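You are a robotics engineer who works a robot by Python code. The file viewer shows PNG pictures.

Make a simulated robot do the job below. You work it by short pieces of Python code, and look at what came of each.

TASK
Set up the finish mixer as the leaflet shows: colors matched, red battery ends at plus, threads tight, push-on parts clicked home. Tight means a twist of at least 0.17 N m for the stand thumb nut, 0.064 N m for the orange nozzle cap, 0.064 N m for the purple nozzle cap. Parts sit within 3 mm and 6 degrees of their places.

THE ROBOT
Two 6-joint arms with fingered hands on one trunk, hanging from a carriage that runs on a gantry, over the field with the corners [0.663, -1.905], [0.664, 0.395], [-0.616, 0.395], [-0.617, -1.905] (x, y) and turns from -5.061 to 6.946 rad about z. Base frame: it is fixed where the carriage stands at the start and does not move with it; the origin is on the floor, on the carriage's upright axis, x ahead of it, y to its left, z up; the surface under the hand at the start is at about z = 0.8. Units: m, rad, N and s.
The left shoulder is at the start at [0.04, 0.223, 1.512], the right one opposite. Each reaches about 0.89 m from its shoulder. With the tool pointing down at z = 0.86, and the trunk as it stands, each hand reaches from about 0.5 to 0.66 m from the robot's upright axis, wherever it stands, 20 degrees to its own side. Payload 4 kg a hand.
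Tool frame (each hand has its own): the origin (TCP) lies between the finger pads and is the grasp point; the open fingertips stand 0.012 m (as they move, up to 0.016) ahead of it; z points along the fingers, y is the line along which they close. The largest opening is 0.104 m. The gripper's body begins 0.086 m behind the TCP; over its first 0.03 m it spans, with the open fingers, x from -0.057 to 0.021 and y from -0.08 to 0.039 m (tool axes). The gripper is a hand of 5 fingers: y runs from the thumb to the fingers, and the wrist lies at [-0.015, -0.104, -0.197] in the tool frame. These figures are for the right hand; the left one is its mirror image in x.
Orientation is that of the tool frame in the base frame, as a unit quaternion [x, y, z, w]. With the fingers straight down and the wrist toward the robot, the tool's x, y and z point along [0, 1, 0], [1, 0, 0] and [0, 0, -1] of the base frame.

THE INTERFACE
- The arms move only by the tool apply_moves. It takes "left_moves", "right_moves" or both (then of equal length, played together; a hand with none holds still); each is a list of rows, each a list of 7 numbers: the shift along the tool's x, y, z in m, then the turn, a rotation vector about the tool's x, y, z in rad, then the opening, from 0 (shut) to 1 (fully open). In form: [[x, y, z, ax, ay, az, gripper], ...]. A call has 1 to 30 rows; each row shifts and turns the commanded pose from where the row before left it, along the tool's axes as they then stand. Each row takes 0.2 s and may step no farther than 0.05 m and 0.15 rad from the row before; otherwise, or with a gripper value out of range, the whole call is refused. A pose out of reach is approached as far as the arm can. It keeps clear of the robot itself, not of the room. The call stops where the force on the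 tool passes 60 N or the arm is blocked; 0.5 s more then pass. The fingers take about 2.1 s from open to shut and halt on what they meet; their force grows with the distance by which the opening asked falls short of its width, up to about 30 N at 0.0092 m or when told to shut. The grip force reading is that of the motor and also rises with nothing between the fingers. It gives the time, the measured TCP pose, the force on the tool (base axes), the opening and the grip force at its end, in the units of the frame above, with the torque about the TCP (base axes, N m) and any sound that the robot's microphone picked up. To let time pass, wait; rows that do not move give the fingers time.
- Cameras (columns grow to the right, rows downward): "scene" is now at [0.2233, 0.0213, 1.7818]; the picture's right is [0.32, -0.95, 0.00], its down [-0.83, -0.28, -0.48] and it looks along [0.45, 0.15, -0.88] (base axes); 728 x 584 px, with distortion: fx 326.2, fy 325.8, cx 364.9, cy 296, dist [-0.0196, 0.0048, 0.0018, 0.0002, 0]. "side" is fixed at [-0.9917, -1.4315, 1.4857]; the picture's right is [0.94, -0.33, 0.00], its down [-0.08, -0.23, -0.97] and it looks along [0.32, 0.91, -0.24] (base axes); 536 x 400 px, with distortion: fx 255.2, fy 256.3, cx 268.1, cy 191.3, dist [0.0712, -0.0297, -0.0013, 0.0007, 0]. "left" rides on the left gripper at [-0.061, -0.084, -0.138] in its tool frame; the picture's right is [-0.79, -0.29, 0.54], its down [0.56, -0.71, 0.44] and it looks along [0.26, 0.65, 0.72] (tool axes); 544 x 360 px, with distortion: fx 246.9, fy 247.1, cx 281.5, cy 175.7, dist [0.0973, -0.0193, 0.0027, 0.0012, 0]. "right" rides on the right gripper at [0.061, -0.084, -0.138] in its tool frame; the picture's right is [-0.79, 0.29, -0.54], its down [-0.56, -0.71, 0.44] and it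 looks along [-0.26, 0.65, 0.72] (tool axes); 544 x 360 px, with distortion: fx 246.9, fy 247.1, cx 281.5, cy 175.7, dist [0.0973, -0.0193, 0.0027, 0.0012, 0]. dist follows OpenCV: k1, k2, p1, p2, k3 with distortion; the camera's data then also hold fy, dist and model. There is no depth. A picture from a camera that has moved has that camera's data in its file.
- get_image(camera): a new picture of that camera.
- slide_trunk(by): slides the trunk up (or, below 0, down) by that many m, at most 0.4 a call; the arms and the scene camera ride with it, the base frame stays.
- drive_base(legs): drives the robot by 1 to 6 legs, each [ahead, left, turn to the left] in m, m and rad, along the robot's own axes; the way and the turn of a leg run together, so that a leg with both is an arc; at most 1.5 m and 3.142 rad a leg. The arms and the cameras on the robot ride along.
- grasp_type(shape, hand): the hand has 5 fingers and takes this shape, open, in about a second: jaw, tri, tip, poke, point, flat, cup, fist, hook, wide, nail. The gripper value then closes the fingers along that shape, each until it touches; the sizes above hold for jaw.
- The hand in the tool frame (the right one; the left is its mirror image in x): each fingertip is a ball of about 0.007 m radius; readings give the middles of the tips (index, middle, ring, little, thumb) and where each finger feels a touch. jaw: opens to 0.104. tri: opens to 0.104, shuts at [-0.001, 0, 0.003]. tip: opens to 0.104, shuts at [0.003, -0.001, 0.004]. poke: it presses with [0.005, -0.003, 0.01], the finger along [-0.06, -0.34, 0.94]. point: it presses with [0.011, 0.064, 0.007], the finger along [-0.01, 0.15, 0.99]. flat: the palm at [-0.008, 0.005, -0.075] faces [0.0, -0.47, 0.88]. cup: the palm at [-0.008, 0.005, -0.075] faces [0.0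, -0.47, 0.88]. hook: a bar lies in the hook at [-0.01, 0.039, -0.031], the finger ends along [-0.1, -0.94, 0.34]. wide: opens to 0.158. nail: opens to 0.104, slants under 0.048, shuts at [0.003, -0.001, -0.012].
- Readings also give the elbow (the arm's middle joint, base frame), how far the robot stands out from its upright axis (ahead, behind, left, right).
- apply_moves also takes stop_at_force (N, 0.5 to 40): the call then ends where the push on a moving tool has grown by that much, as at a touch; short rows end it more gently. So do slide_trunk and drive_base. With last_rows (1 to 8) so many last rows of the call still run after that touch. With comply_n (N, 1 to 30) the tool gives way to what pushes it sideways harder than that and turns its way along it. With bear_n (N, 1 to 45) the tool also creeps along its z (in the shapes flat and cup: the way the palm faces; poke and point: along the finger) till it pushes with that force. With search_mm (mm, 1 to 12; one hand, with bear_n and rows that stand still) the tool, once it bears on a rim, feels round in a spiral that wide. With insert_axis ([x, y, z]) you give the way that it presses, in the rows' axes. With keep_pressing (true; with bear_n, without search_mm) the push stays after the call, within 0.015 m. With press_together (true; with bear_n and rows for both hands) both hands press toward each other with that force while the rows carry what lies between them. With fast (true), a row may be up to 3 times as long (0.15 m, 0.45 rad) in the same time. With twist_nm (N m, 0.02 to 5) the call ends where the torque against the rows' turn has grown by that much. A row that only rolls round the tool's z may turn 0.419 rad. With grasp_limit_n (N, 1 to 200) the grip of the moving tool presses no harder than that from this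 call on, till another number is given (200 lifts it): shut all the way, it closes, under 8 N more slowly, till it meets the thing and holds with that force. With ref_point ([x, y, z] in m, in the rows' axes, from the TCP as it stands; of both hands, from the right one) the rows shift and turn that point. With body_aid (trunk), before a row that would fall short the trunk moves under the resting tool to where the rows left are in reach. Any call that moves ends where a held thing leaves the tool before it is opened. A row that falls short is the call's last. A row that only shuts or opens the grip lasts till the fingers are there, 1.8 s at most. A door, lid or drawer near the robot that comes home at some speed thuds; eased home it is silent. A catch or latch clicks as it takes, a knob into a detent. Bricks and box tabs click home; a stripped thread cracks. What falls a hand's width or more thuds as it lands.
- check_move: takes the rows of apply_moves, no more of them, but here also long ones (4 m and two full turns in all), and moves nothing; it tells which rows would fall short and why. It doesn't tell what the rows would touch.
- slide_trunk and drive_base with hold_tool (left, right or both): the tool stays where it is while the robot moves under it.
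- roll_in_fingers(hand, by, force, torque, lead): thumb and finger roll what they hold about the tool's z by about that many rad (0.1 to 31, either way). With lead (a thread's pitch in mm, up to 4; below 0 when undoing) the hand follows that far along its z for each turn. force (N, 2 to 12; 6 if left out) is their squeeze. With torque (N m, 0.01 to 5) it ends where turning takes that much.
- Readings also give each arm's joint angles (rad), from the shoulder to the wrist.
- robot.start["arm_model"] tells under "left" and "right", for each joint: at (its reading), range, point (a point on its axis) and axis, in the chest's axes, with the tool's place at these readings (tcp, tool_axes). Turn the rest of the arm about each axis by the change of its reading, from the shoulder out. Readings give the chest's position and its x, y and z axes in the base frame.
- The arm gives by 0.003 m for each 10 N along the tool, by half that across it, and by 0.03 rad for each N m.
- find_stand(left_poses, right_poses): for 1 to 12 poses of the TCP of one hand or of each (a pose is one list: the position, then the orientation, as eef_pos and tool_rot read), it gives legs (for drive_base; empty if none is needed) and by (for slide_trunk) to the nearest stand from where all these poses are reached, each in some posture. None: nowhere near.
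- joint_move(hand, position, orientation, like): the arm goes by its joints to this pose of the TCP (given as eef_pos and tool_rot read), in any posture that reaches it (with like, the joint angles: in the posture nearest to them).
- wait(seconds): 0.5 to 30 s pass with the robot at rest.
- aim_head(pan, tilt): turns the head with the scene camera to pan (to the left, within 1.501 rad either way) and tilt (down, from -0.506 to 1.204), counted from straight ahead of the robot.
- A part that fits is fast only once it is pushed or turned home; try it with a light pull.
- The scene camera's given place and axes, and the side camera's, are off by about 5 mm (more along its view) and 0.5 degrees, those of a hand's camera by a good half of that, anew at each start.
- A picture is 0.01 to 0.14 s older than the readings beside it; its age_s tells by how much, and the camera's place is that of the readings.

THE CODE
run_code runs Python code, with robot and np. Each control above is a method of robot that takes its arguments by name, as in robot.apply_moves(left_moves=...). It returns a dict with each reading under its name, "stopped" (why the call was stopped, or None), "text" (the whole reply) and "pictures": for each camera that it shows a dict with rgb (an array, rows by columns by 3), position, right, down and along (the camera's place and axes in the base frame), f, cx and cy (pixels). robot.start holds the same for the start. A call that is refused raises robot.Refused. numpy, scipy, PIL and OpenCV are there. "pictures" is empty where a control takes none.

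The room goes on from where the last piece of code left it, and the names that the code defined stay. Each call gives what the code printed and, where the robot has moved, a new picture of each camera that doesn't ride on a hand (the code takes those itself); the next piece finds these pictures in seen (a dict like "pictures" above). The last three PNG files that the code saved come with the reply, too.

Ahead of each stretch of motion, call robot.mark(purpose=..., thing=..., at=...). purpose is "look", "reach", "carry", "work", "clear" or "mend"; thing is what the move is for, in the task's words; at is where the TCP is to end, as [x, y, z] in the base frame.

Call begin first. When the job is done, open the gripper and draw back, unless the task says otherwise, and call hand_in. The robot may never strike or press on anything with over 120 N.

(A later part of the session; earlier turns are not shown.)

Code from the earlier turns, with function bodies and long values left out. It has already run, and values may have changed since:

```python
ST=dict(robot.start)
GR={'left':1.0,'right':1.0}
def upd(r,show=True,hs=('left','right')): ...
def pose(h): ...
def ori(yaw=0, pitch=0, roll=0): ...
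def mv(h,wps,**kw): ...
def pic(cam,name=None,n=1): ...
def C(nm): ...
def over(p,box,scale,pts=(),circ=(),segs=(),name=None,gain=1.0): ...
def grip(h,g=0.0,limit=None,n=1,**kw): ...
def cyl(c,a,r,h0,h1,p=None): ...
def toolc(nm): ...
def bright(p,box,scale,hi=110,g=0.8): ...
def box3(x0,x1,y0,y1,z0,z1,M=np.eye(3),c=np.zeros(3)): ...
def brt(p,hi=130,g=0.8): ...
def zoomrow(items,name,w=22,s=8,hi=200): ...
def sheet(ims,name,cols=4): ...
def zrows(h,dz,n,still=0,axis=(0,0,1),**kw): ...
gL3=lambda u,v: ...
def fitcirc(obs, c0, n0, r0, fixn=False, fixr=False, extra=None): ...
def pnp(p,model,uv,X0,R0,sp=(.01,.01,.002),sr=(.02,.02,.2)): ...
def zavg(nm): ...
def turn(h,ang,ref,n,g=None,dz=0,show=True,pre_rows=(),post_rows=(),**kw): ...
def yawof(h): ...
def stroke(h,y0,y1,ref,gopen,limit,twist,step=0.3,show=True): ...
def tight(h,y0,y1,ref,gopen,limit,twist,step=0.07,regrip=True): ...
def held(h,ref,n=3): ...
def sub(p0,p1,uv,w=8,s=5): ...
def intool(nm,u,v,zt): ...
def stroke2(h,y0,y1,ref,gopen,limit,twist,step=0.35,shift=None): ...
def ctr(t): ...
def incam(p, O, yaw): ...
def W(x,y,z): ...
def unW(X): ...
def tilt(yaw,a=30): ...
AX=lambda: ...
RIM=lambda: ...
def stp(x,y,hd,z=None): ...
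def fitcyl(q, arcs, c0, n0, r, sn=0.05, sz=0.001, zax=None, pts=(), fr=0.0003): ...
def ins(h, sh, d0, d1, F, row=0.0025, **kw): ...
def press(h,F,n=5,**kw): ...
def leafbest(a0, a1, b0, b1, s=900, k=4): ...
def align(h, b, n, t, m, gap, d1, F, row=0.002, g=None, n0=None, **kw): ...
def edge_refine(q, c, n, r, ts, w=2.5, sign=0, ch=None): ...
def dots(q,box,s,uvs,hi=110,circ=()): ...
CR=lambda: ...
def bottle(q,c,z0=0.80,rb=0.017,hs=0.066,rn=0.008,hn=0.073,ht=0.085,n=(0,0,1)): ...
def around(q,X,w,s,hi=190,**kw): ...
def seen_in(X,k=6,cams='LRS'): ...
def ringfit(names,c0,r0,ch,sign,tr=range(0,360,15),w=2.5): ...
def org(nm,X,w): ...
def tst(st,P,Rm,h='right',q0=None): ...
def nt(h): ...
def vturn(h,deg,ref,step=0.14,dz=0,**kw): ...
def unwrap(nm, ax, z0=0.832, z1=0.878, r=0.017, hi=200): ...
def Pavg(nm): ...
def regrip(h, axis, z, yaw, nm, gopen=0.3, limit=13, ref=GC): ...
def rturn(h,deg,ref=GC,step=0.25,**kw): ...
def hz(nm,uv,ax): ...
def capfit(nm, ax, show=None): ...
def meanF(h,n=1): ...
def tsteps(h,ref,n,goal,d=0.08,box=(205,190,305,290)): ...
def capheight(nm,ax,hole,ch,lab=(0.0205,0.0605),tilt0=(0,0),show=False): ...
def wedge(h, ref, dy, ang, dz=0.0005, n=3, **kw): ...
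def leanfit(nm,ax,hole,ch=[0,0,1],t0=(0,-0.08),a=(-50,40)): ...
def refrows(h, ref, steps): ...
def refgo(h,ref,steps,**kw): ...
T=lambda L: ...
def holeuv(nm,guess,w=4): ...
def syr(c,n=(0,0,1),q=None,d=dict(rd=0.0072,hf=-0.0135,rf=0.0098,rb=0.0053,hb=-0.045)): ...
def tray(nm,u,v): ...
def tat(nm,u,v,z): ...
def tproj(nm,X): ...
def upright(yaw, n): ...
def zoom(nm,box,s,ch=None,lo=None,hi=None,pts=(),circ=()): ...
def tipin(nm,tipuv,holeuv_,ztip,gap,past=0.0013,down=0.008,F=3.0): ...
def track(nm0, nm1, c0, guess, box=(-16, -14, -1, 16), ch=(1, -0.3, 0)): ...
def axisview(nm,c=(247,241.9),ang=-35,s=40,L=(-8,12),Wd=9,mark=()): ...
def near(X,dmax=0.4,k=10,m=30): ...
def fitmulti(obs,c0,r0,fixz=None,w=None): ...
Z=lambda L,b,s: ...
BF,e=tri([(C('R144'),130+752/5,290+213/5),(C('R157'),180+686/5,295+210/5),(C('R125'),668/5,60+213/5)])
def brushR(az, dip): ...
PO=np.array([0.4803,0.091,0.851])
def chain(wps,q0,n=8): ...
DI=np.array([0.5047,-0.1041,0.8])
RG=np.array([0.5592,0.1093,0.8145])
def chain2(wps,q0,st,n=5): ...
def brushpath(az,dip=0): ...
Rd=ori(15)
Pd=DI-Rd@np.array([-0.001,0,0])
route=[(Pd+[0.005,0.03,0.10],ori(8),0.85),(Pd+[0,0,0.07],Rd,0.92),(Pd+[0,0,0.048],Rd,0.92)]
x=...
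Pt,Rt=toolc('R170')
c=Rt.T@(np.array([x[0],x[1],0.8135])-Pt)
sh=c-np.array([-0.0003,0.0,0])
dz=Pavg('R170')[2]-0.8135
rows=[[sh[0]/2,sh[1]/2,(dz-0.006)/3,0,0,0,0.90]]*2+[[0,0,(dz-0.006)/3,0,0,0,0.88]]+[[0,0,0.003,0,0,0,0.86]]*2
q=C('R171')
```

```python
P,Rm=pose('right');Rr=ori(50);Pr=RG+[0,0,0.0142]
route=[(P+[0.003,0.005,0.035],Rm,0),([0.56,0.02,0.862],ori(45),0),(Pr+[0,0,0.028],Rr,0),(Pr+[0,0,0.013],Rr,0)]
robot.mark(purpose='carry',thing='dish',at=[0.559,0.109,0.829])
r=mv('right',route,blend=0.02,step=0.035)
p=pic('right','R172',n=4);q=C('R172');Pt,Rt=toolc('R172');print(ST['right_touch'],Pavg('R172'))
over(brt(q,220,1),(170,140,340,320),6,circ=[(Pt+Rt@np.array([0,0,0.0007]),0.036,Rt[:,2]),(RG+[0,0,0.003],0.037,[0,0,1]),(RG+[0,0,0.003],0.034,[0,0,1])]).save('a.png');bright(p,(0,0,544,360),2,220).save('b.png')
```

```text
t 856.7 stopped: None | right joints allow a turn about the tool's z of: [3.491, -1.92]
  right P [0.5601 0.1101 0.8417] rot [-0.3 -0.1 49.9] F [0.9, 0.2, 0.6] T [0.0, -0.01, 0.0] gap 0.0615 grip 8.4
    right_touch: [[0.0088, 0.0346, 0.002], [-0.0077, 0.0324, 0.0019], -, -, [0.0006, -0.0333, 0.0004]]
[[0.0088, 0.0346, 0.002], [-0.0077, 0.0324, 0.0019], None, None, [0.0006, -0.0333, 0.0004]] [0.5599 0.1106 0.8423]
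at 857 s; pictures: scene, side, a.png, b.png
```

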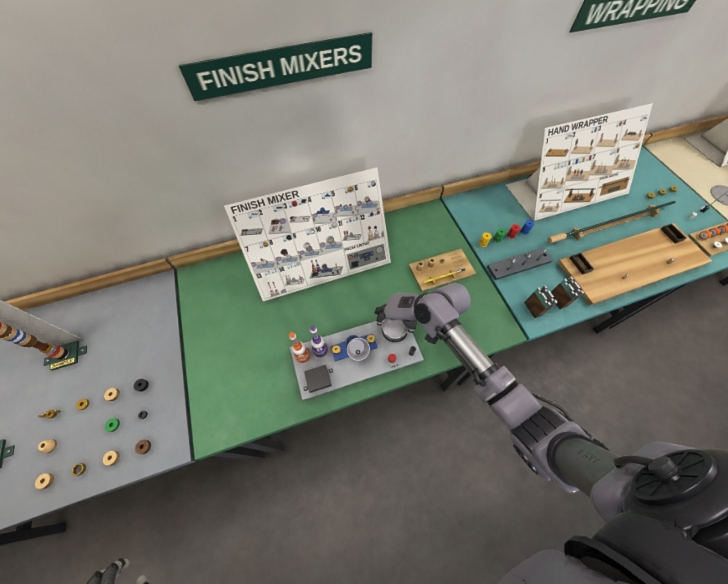

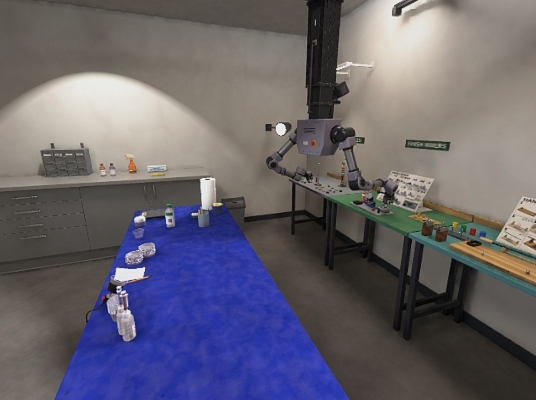

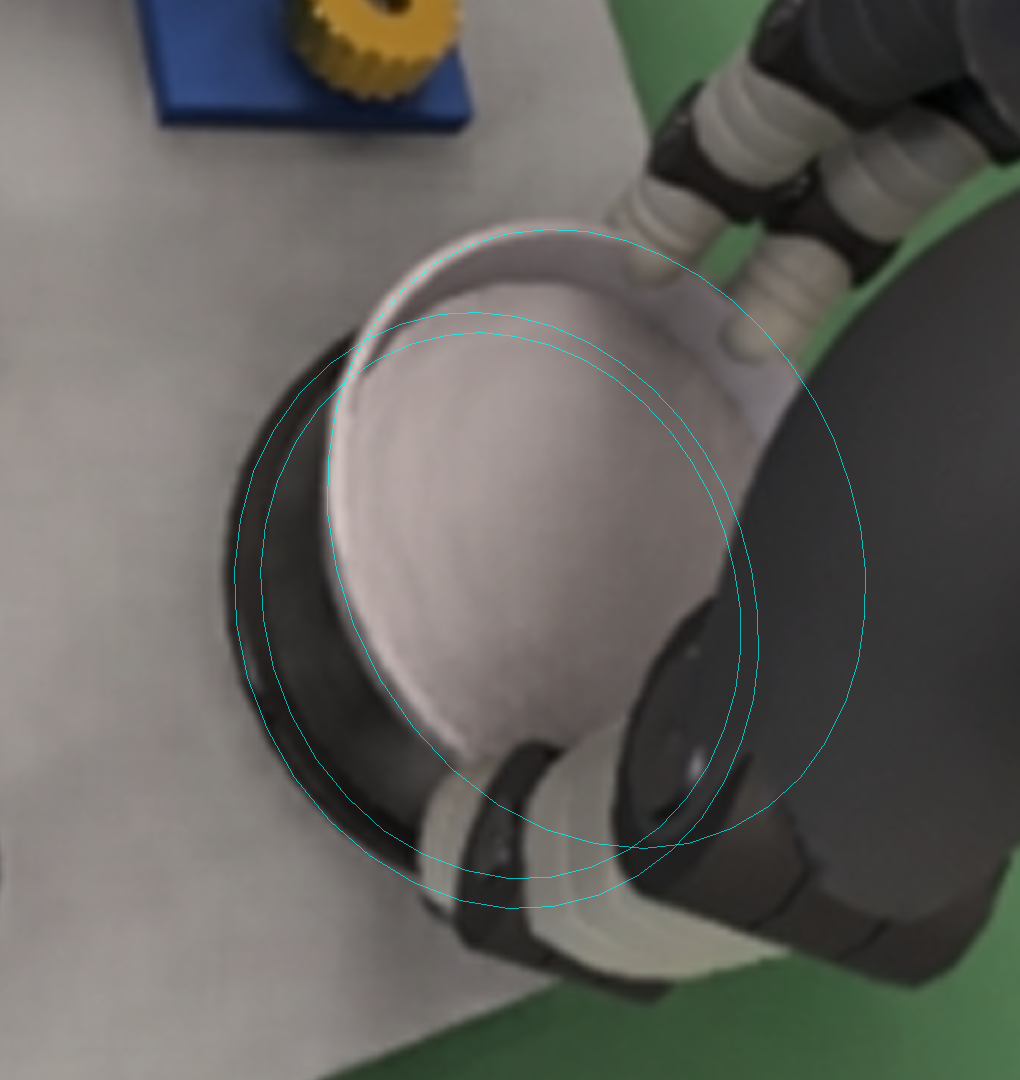

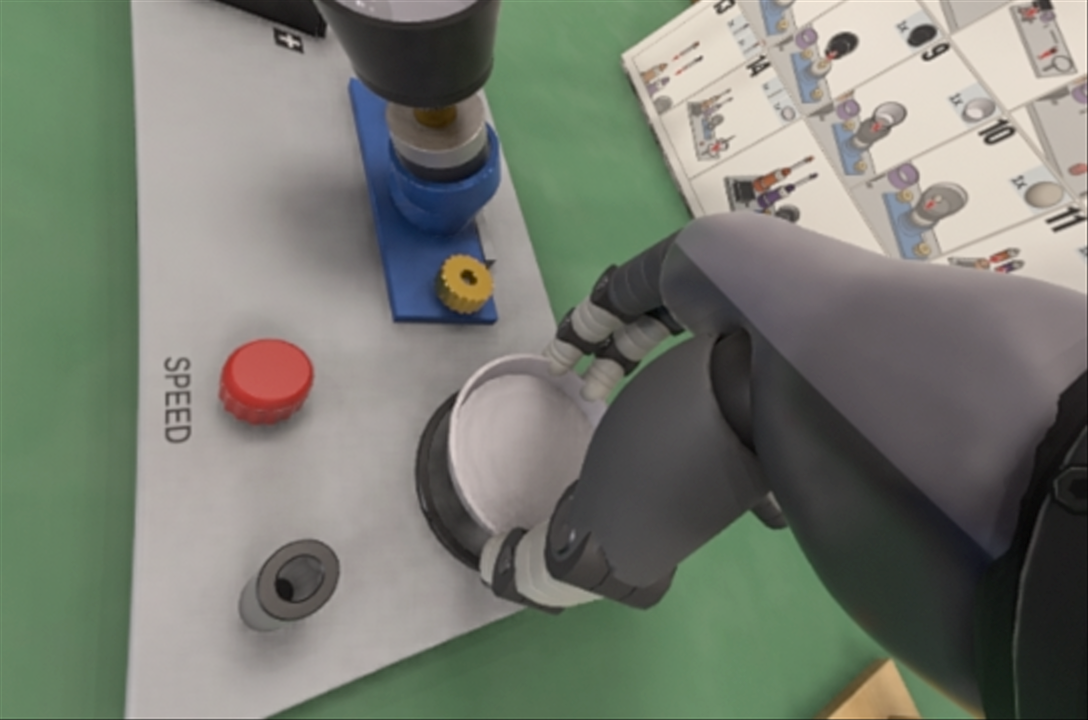

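```python
cr,nr=fitcyl(q,[(0,None,Z([(235,500),(224,590),(245,700),(300,790),(360,845)],(170,140),6)),(0.002,None,Z([(350,338),(280,405)],(170,140),6))],RG,[0,0,1],0.0368,sn=0.001,sz=0.0005,fr=0.0003)
cd,nd=fitcyl(q,[(0,None,Z([(600,226),(540,218),(440,250),(365,340),(326,460),(336,590),(395,695),(455,757),(797,372)],(170,140),6))],Pt+Rt@np.array([0,0,0.0007]),-Rt[:,2],0.0359,sn=0.02,sz=0.001,fr=0.0002)
print('dish',Rt.T@(cd-Pt),Rt.T@nd,'ring',Rt.T@(cr-Pt),Rt.T@nr,Pt,cr-cd)
over(brt(q,200,1),(115,260,180,325),14,circ=[(PO,0.0075,[0,0,1]),(PO,0.0046,[0,0,1]),(PO*[1,1,0]+[0,0,0.8145],0.0075,[0,0,1])]).save('a.png')
```

```text
cyl c [0.5591 0.1109 0.8145] n [-0. -0.  1.] dr -0.0000 rms 0.19
cyl c [0.56   0.1126 0.8415] n [-0.0109 -0.019   0.9998] dr -0.0001 rms 0.57
dish [0.0007 0.0013 0.0014] [-0.0061 -0.02   -0.9998] ring [ 0.0004 -0.0006  0.0285] [-0.0022  0.0016 -1.    ] [0.5597 0.1111 0.8429] [-0.0009 -0.0017 -0.027 ]
at 857 s; pictures: a.png
```

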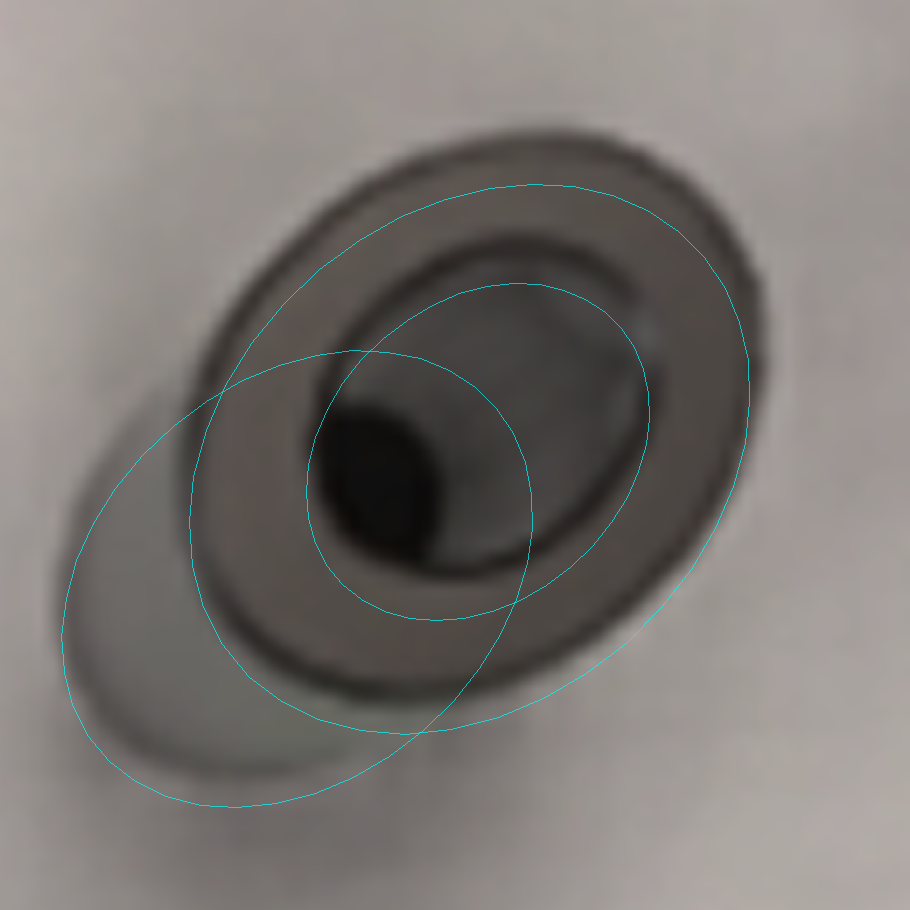

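```python
cp,np_=fitcyl(q,[(0,0.0078,Z([(180,490),(215,335),(350,185),(545,126),(700,185),(768,330),(725,520),(580,655),(400,706),(235,640)],(115,260),14)),(-0.0365,0.0078,Z([(55,600),(100,460),(90,720),(230,780)],(115,260),14))],PO,[0,0,1],0.0078,sn=0.001,sz=0.001,fr=0.0005)
print('post minus ring',cp-cr)
P0=pose('right')[0]
r=ins('right',(0.0,-0.0013),0.007,0.009,2.5)
print('sank',P0[2]-pose('right')[0][2],ST['right_touch'])
p=pic('right','R173',n=4);q=C('R173');Pt,Rt=toolc('R173');print(Pavg('R173'))
over(brt(q,220,1),(190,140,350,310),6).save('a.png')
```

```text
cyl c [0.4806 0.0922 0.8509] n [-0.0002 -0.0002  1.    ] dr 0.0002 rms 0.18
post minus ring [-0.0785 -0.0187  0.0364]
t 858.7 stopped: stopped in row 6 (right hand): the force on the tool changed by as much as was asked; the commanded pose now lies on the row's line, as far along as the tool got | right joints allow a turn about the tool's z of: [3.491, -1.571] | stopped in row 6 (right hand): the force on the tool changed by as much as was asked; the commanded pose now lies on the row's line, as far along as the tool got
  right P [0.5592 0.1095 0.8289] rot [-0.2 -0.2 49.9] F [0.5, -0.5, 1.5] T [0.01, -0.05, -0.01] gap 0.0615 grip 8.1
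    right_touch: [[0.0091, 0.0348, 0.0029], [-0.0083, 0.0327, 0.0031], -, -, [-0.0006, -0.0336, 0.0007]]
   went (tool) [ 0.0004 -0.001   0.0128] F tool [-0.7 -0.1 -1.5]
sank 0.012800000000000034 [[0.0091, 0.0348, 0.0029], [-0.0083, 0.0327, 0.0031], None, None, [-0.0006, -0.0336, 0.0007]]
[0.5593 0.1095 0.8284]
at 859 s; pictures: scene, side, a.png
```

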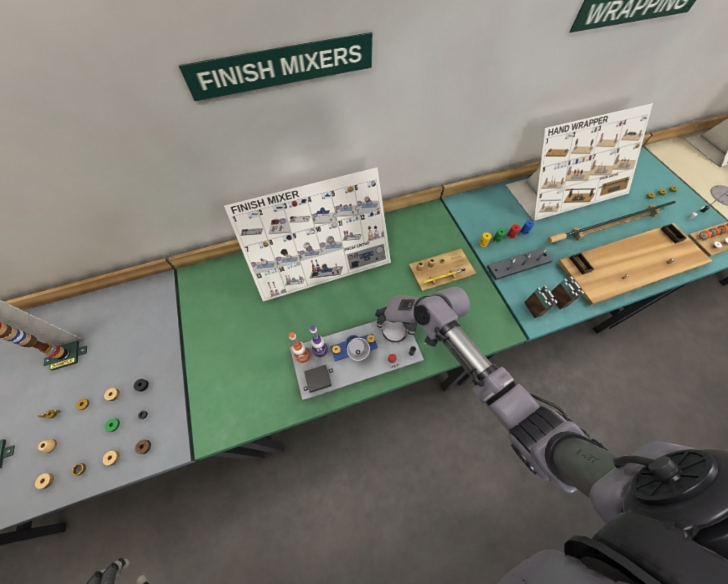

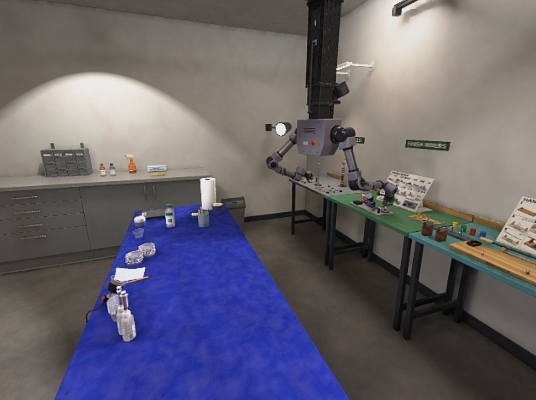

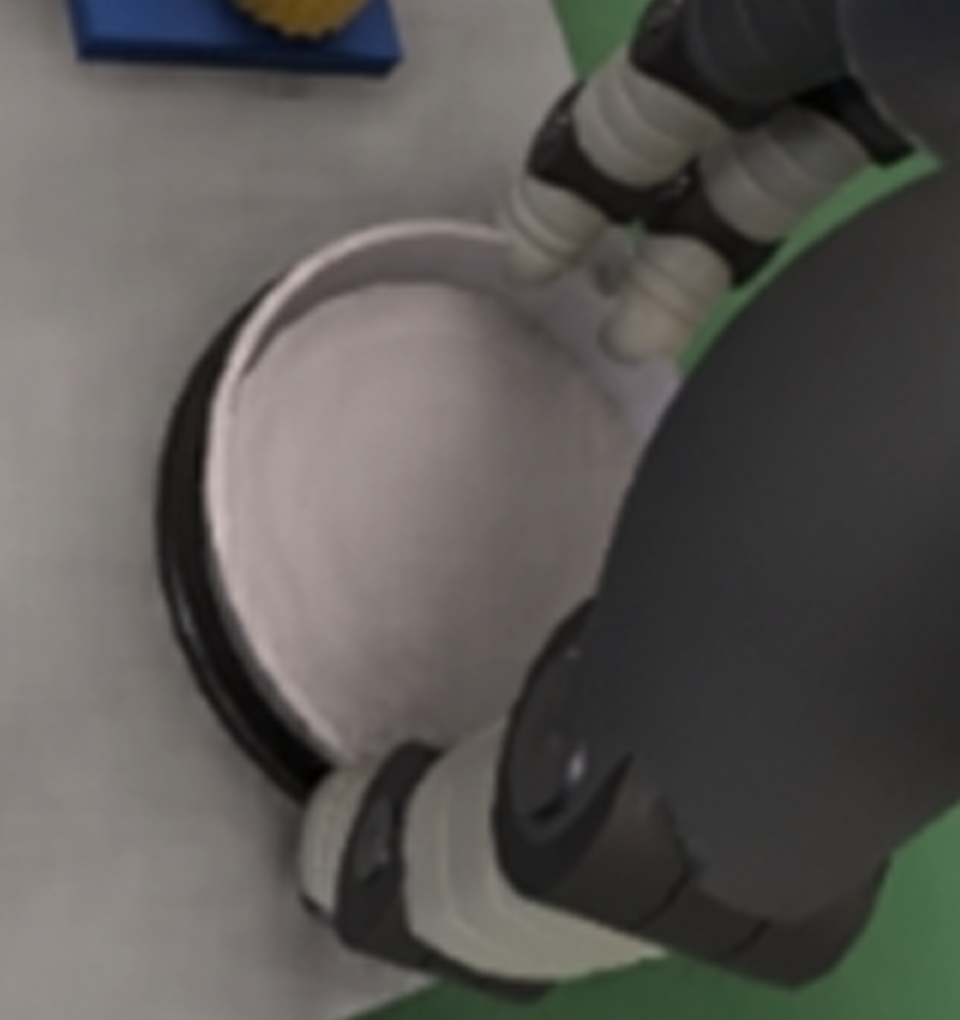

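```python
robot.mark(purpose='work',thing='dish',at=[0.559,0.109,0.828])
r=press('right',5,3)
robot.mark(purpose='clear',thing='dish',at=[0.56,0.11,0.86])
r=upd(robot.apply_moves(right_moves=[[0,0,-0.002,0,0,0,0.82],[0,0,0,0,0,0,0.82]]),hs=('right',));GR['right']=0.82
p=pic('right','R174',n=4);q=C('R174');Pt,Rt=toolc('R174');print(Pavg('R174'))
over(brt(q,220,1),(190,140,350,310),6).save('a.png')
```

```text
t 859.4 stopped: None | right joints allow a turn about the tool's z of: [3.316, -1.571]
  right P [0.5592 0.1098 0.8272] rot [-0.1 -0.4 49.8] F [0.3, -0.2, 3.8] T [0.07, -0.05, 0.02] gap 0.0615 grip 8.1
    right_mean force: [0.28, 0.58, 2.84]
    right_touch: [[0.0085, 0.0345, 0.0036], [-0.0096, 0.0339, 0.0041], -, -, [0.0002, -0.0342, 0.0019]]
   went (tool) [0.0002 0.0002 0.0017] F tool [-0.4  0.  -3.8]
t 860.3 stopped: None | right joints allow a turn about the tool's z of: [3.491, -1.571]
  right P [0.5583 0.1091 0.827 ] rot [ 0.  -0.3 49.8] F [0.4, 0.2, 0.3] T [0.0, -0.01, -0.01] gap 0.0659 grip 0.0
[0.558  0.1092 0.8274]
at 861 s; pictures: scene, side, a.png
```

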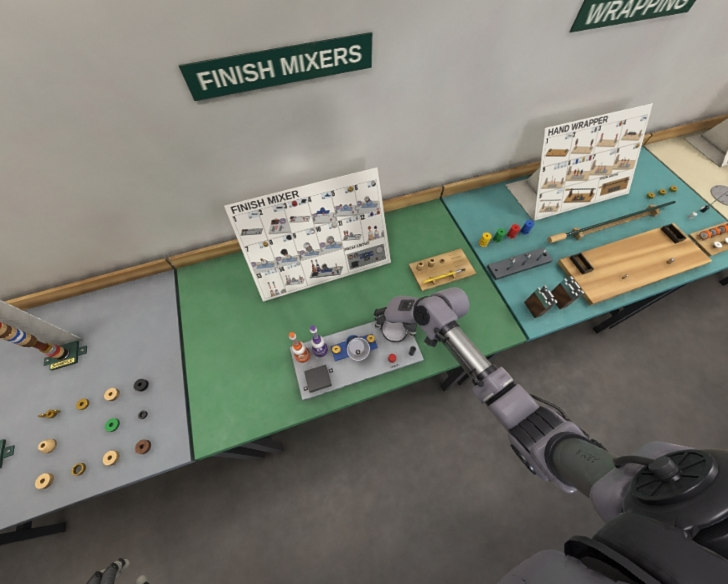

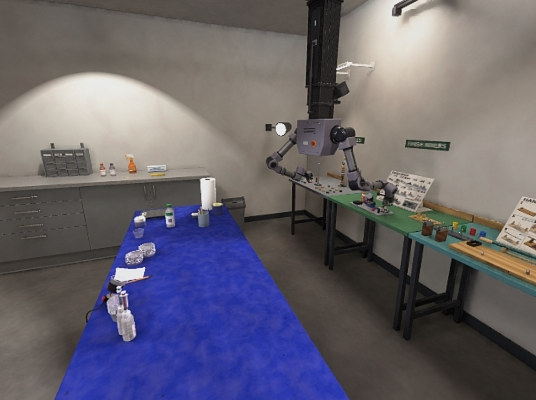

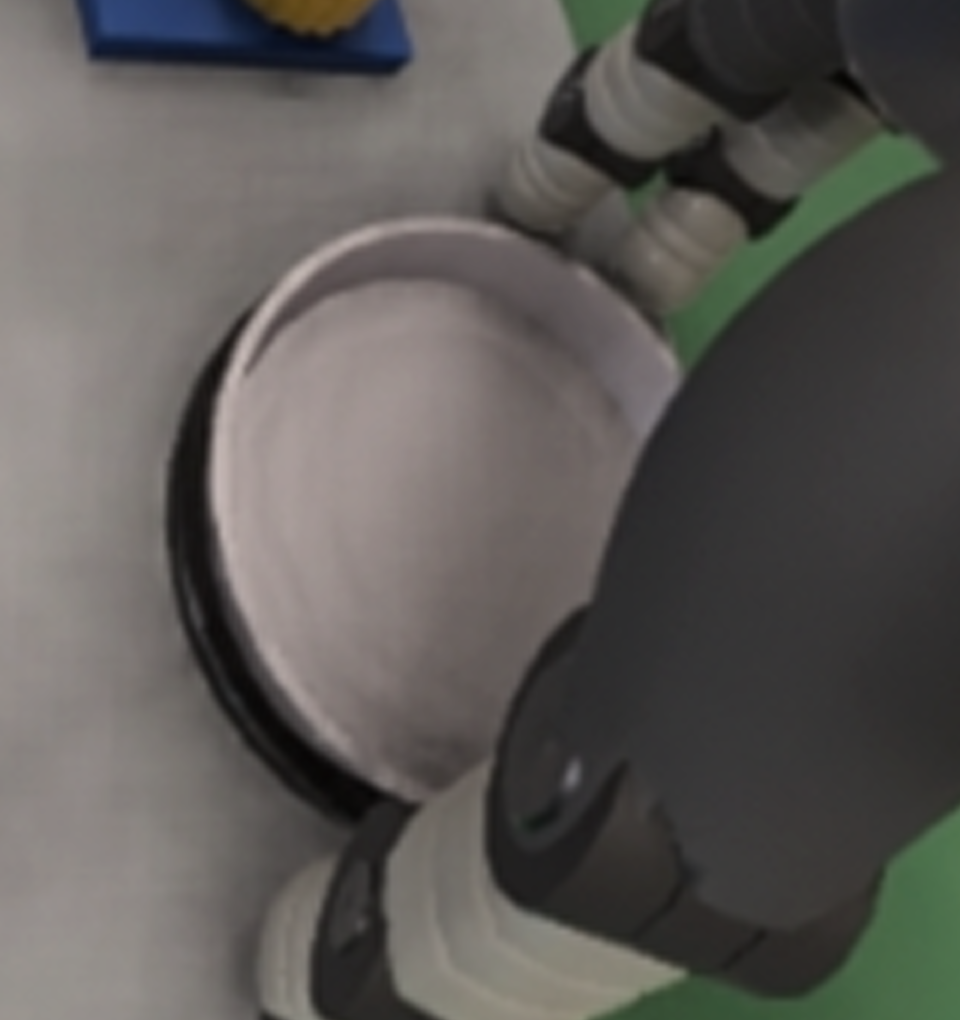

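```python
print(ST['t'],pose('right')[0],yawof('right'),GR,ST['right_finger_gap'],ST['right_fingertips'])
p=pic('right','R175',n=4);q=C('R175');Pt,Rt=toolc('R175')
cr,nr=fitcyl(q,[(0,None,Z([(178,430),(166,520),(185,630),(240,735),(300,795),(350,822)],(190,140),6))],RG,[0,0,1],0.0368,sn=0.001,sz=0.0005,fr=0.0001)
cd,nd=fitcyl(q,[(0,None,Z([(580,262),(500,224),(420,214),(330,242),(255,325),(213,440),(225,570),(285,690),(345,762),(410,803),(680,368)],(190,140),6))],RG+[0,0,0.0135],[0,0,1],0.0359,sn=0.03,sz=0.001,fr=0.0002)
print('dish minus ring',cd-cr)
over(brt(q,220,1),(190,140,350,310),6,circ=[(cr,0.0368,nr),(cd,0.0359,nd)]).save('a.png')
P,Rm=pose('right');BG=np.array([0.6764,-0.110,0.825])
route=[(P+[0,0,0.035],Rm,0.82),([0.63,0.0,0.872],ori(20),0.5),(BG+[0,0,0.05],ori(0),0.30),(BG+[0,0,0.032],ori(0),0.28)]
print(mv('right',route,dry=True,blend=0.02))
```

```text
860.3 [0.5583 0.1091 0.827 ] 49.76001828616027 {'left': 0.25, 'right': 0.82} 0.0659 [[0.0096, 0.0424, 0.0029], [-0.0098, 0.0399, 0.0047], [-0.0268, -0.0048, -0.0659], [-0.0428, -0.0081, -0.07], [-0.0009, -0.0415, 0.0027]]
cyl c [0.5591 0.1108 0.8144] n [-0. -0.  1.] dr -0.0000 rms 0.30
cyl c [0.5581 0.1108 0.8276] n [ 0.0106 -0.0268  0.9996] dr -0.0001 rms 0.30
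dish minus ring [-0.001  -0.      0.0132]
right 10 rows {'err': 0.0, 'marg': 0.7, 'sing': np.float64(0.72), 'dq': np.float64(0.13), 'q': array([ 0.29,  0.52,  0.  ,  1.01,  0.52, -0.72, -0.03])}
True
at 861 s; pictures: scene, side, a.png
```

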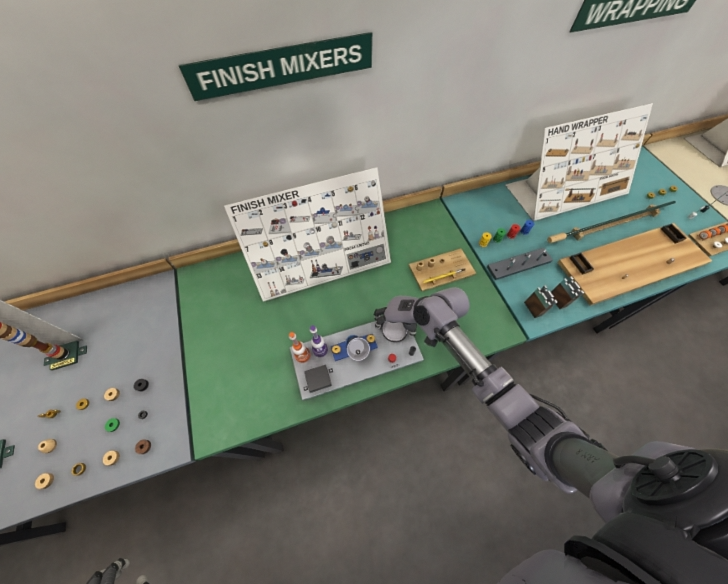

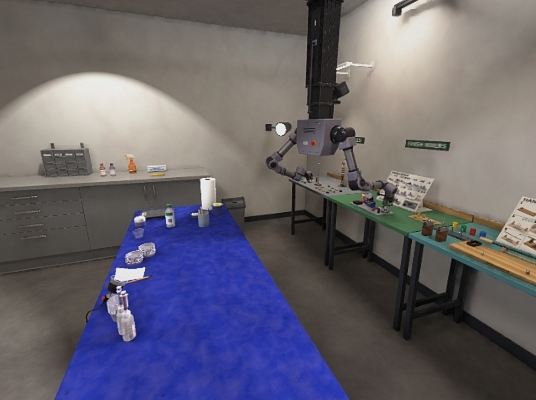

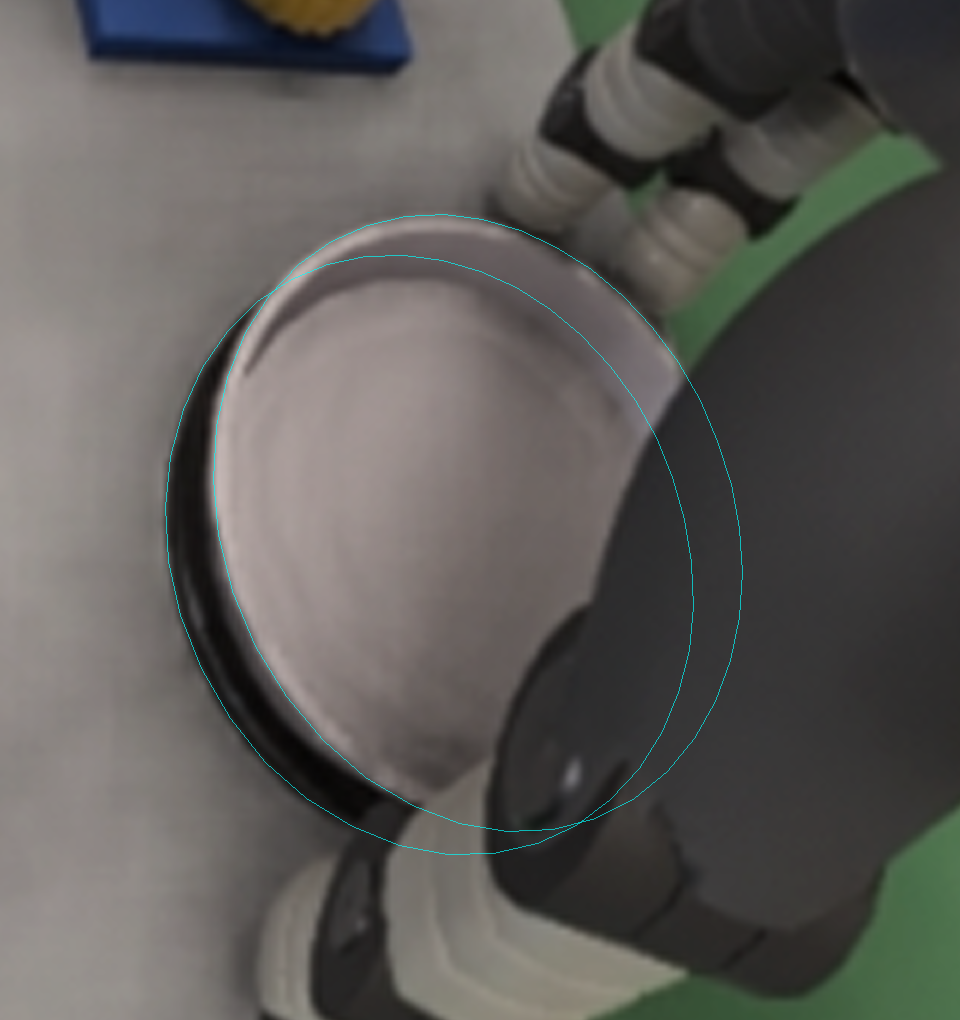

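```python
robot.mark(purpose='reach',thing='brush',at=[0.6764,-0.110,0.825])
r=mv('right',route,blend=0.02)
p=pic('right','R176',n=4);q=C('R176');Pt,Rt=toolc('R176');print(Pavg('R176'),Pt,ST['right_fingertips'])
BE=np.array([0.6762,-0.0305,0.8215]);ci,sg=cyl(BE,BF-BE,0.0037,0,np.linalg.norm(BF-BE),q)
over(brt(q,220,1),(100,160,340,300),6,circ=ci,segs=sg).save('a.png');bright(p,(0,0,544,360),2,220).save('b.png')
```

```text
t 863.0 stopped: None | right joints allow a turn about the tool's z of: [1.396, -0.524]
  right P [ 0.6772 -0.1081  0.8574] rot [-0.3  0.3  0.1] F [0.1, -0.5, -0.7] T [-0.02, 0.02, 0.01] gap 0.0327 grip 4.2
[ 0.6778 -0.1089  0.8582] [ 0.6784 -0.1097  0.8589] [[0.0073, 0.0211, 0.0034], [-0.0099, 0.0237, 0.004], [-0.0259, -0.0074, -0.0555], [-0.0419, -0.01, -0.0606], [0.0006, -0.0238, 0.0034]]
at 863 s; pictures: scene, side, a.png, b.png
```

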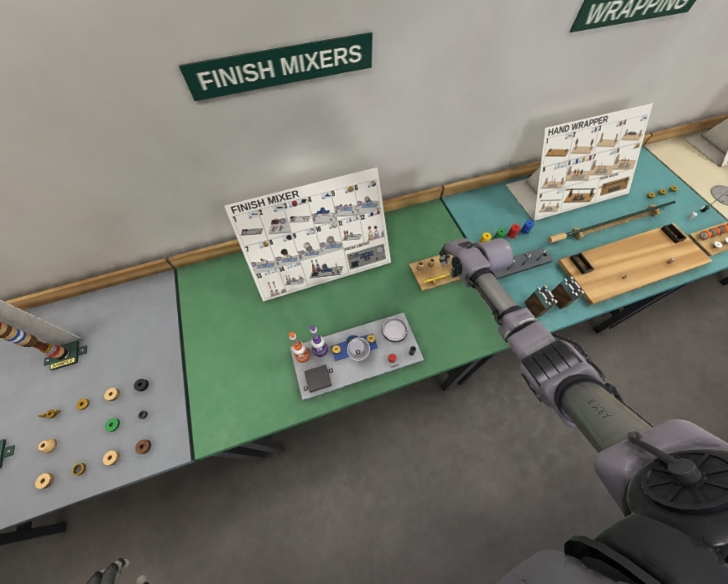

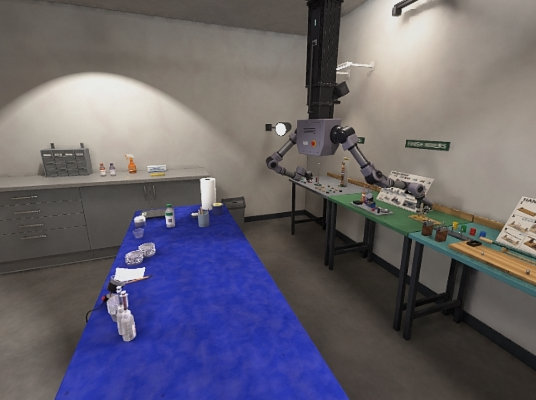

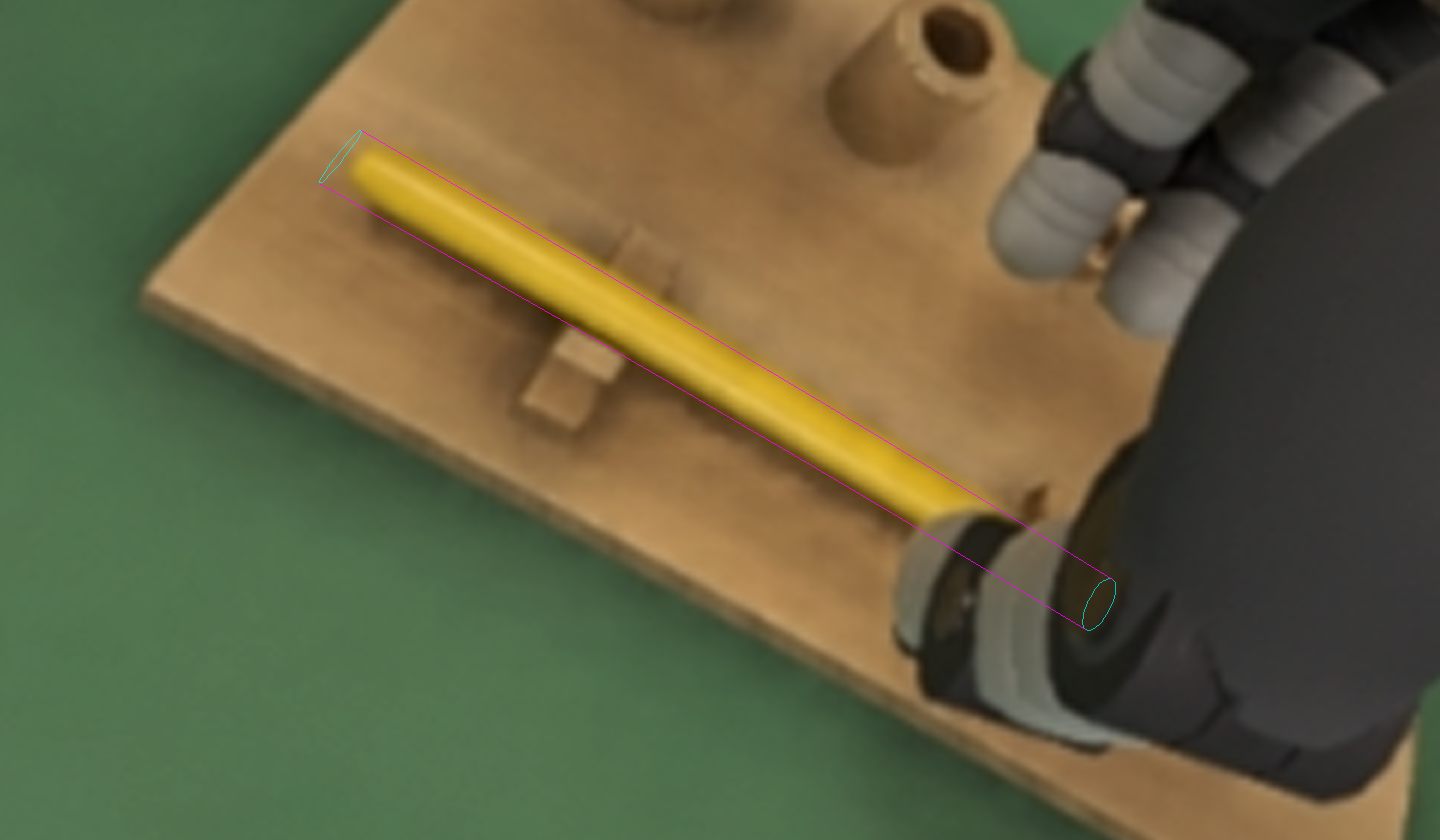

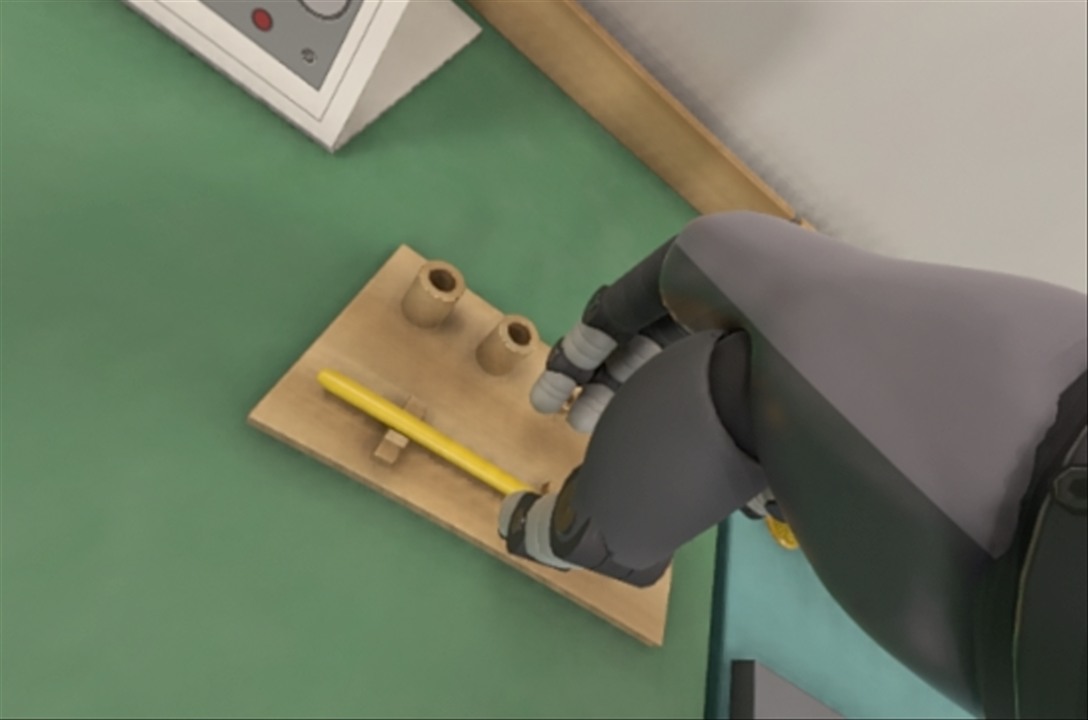

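```python
c=Rt.T@(np.array([0.6765,-0.110,0.8215])-Pt);print(c)
dz=Pavg('R176')[2]-0.8250
rows=[[0,c[1]/2,dz*0.36,0,0,0,0.27]]*2+[[0,0,dz*0.14,0,0,0,0.25]]*2
r=upd(robot.apply_moves(right_moves=[[float(x) for x in w] for w in rows],stop_at_force=3),hs=('right',));GR['right']=0.25
p=pic('right','R177',n=3);q=C('R177');Pt,Rt=toolc('R177');print(Pavg('R177'),Pt,ST['right_fingertips'])
ci,sg=cyl(BE,BF-BE,0.0037,0,np.linalg.norm(BF-BE),q)
over(brt(q,220,1),(120,130,340,290),6,circ=ci,segs=sg).save('a.png');print('brush in tool',Rt.T@(np.array([0.6765,-0.110,0.8215])-Pt))
```

```text
[-0.0001 -0.0017  0.0374]
t 864.9 stopped: None | right joints allow a turn about the tool's z of: [1.222, -0.349]
  right P [ 0.6746 -0.1082  0.8244] rot [-0.4  0.1  0.3] F [0.4, 0.2, 0.1] T [-0.04, -0.03, -0.03] gap 0.0267 grip 0.0
[ 0.6748 -0.1085  0.8246] [ 0.6751 -0.1088  0.8249] [[0.0072, 0.0198, 0.0043], [-0.0099, 0.0201, 0.0038], [-0.0263, -0.0078, -0.0547], [-0.0416, -0.0099, -0.0616], [0.0007, -0.0209, 0.0028]]
brush in tool [-0.0012  0.0014  0.0034]
at 865 s; pictures: scene, side, a.png
```

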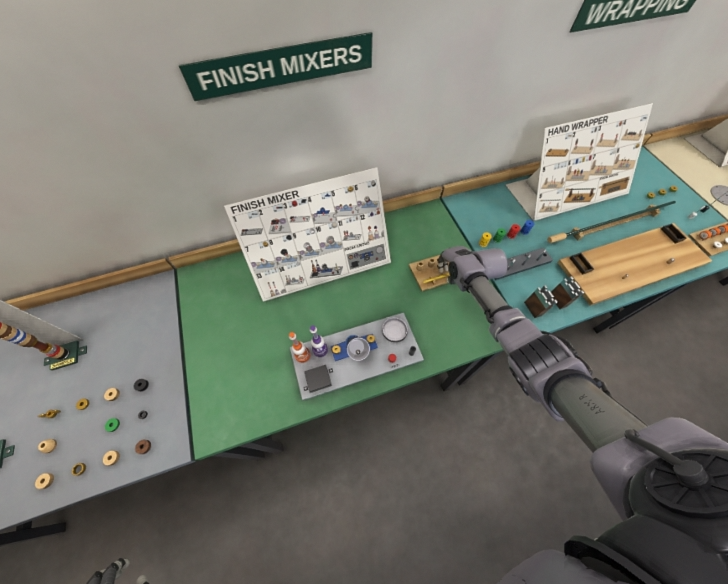

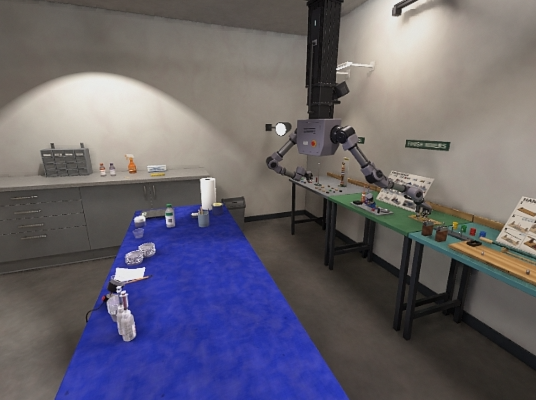

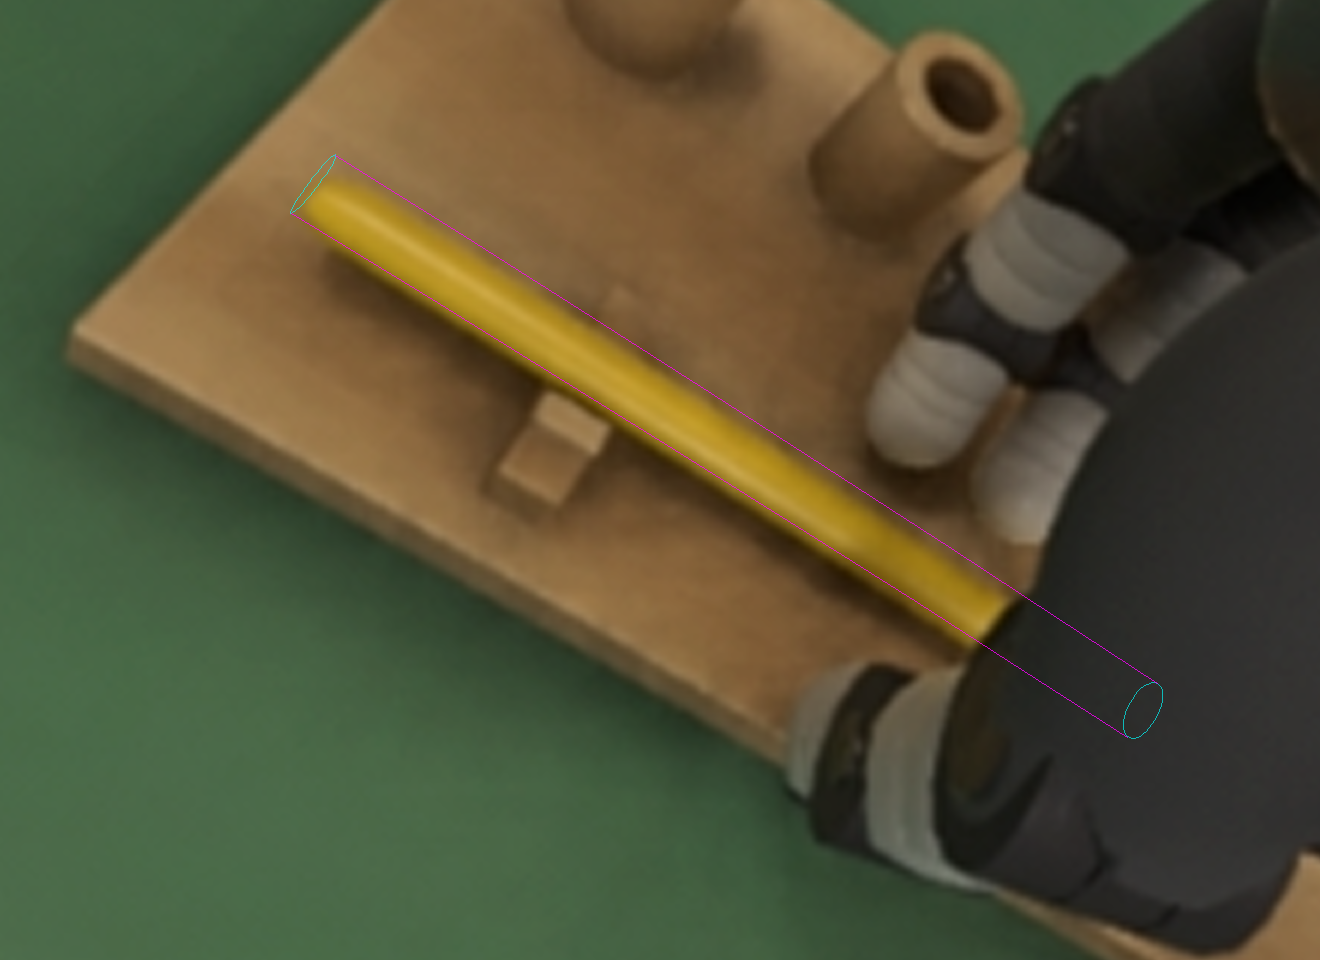

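```python
r=grip('right',0,limit=10,n=3)
p=pic('right','R178',n=3);print(ST['right_touch'])
sheet([over(brt(C(k),220,1),(140,130,320,270),5) for k in('R177','R178')],'a.png',2)
```

```text
t 866.8 stopped: None | right joints allow a turn about the tool's z of: [1.222, -0.349]
  right P [ 0.6761 -0.1089  0.8254] rot [-0.4  0.1  0.3] F [0.7, 0.2, 0.4] T [0.0, -0.01, 0.01] gap 0.003 grip 9.3
    right_mean force: [0.08, 0.1, 0.26]
    right_touch: [[0.0059, 0.0035, 0.0038], [-0.0095, 0.002, 0.0037], -, -, [0.0003, -0.0042, 0.0043]]
   tips [[0.0067, 0.0073, 0.0036], [-0.0101, 0.0068, 0.0041]] [-0.0002, -0.0092, 0.0025]
[[0.0059, 0.0035, 0.0038], [-0.0095, 0.002, 0.0037], None, None, [0.0003, -0.0042, 0.0043]]
at 867 s; pictures: scene, side, a.png
```

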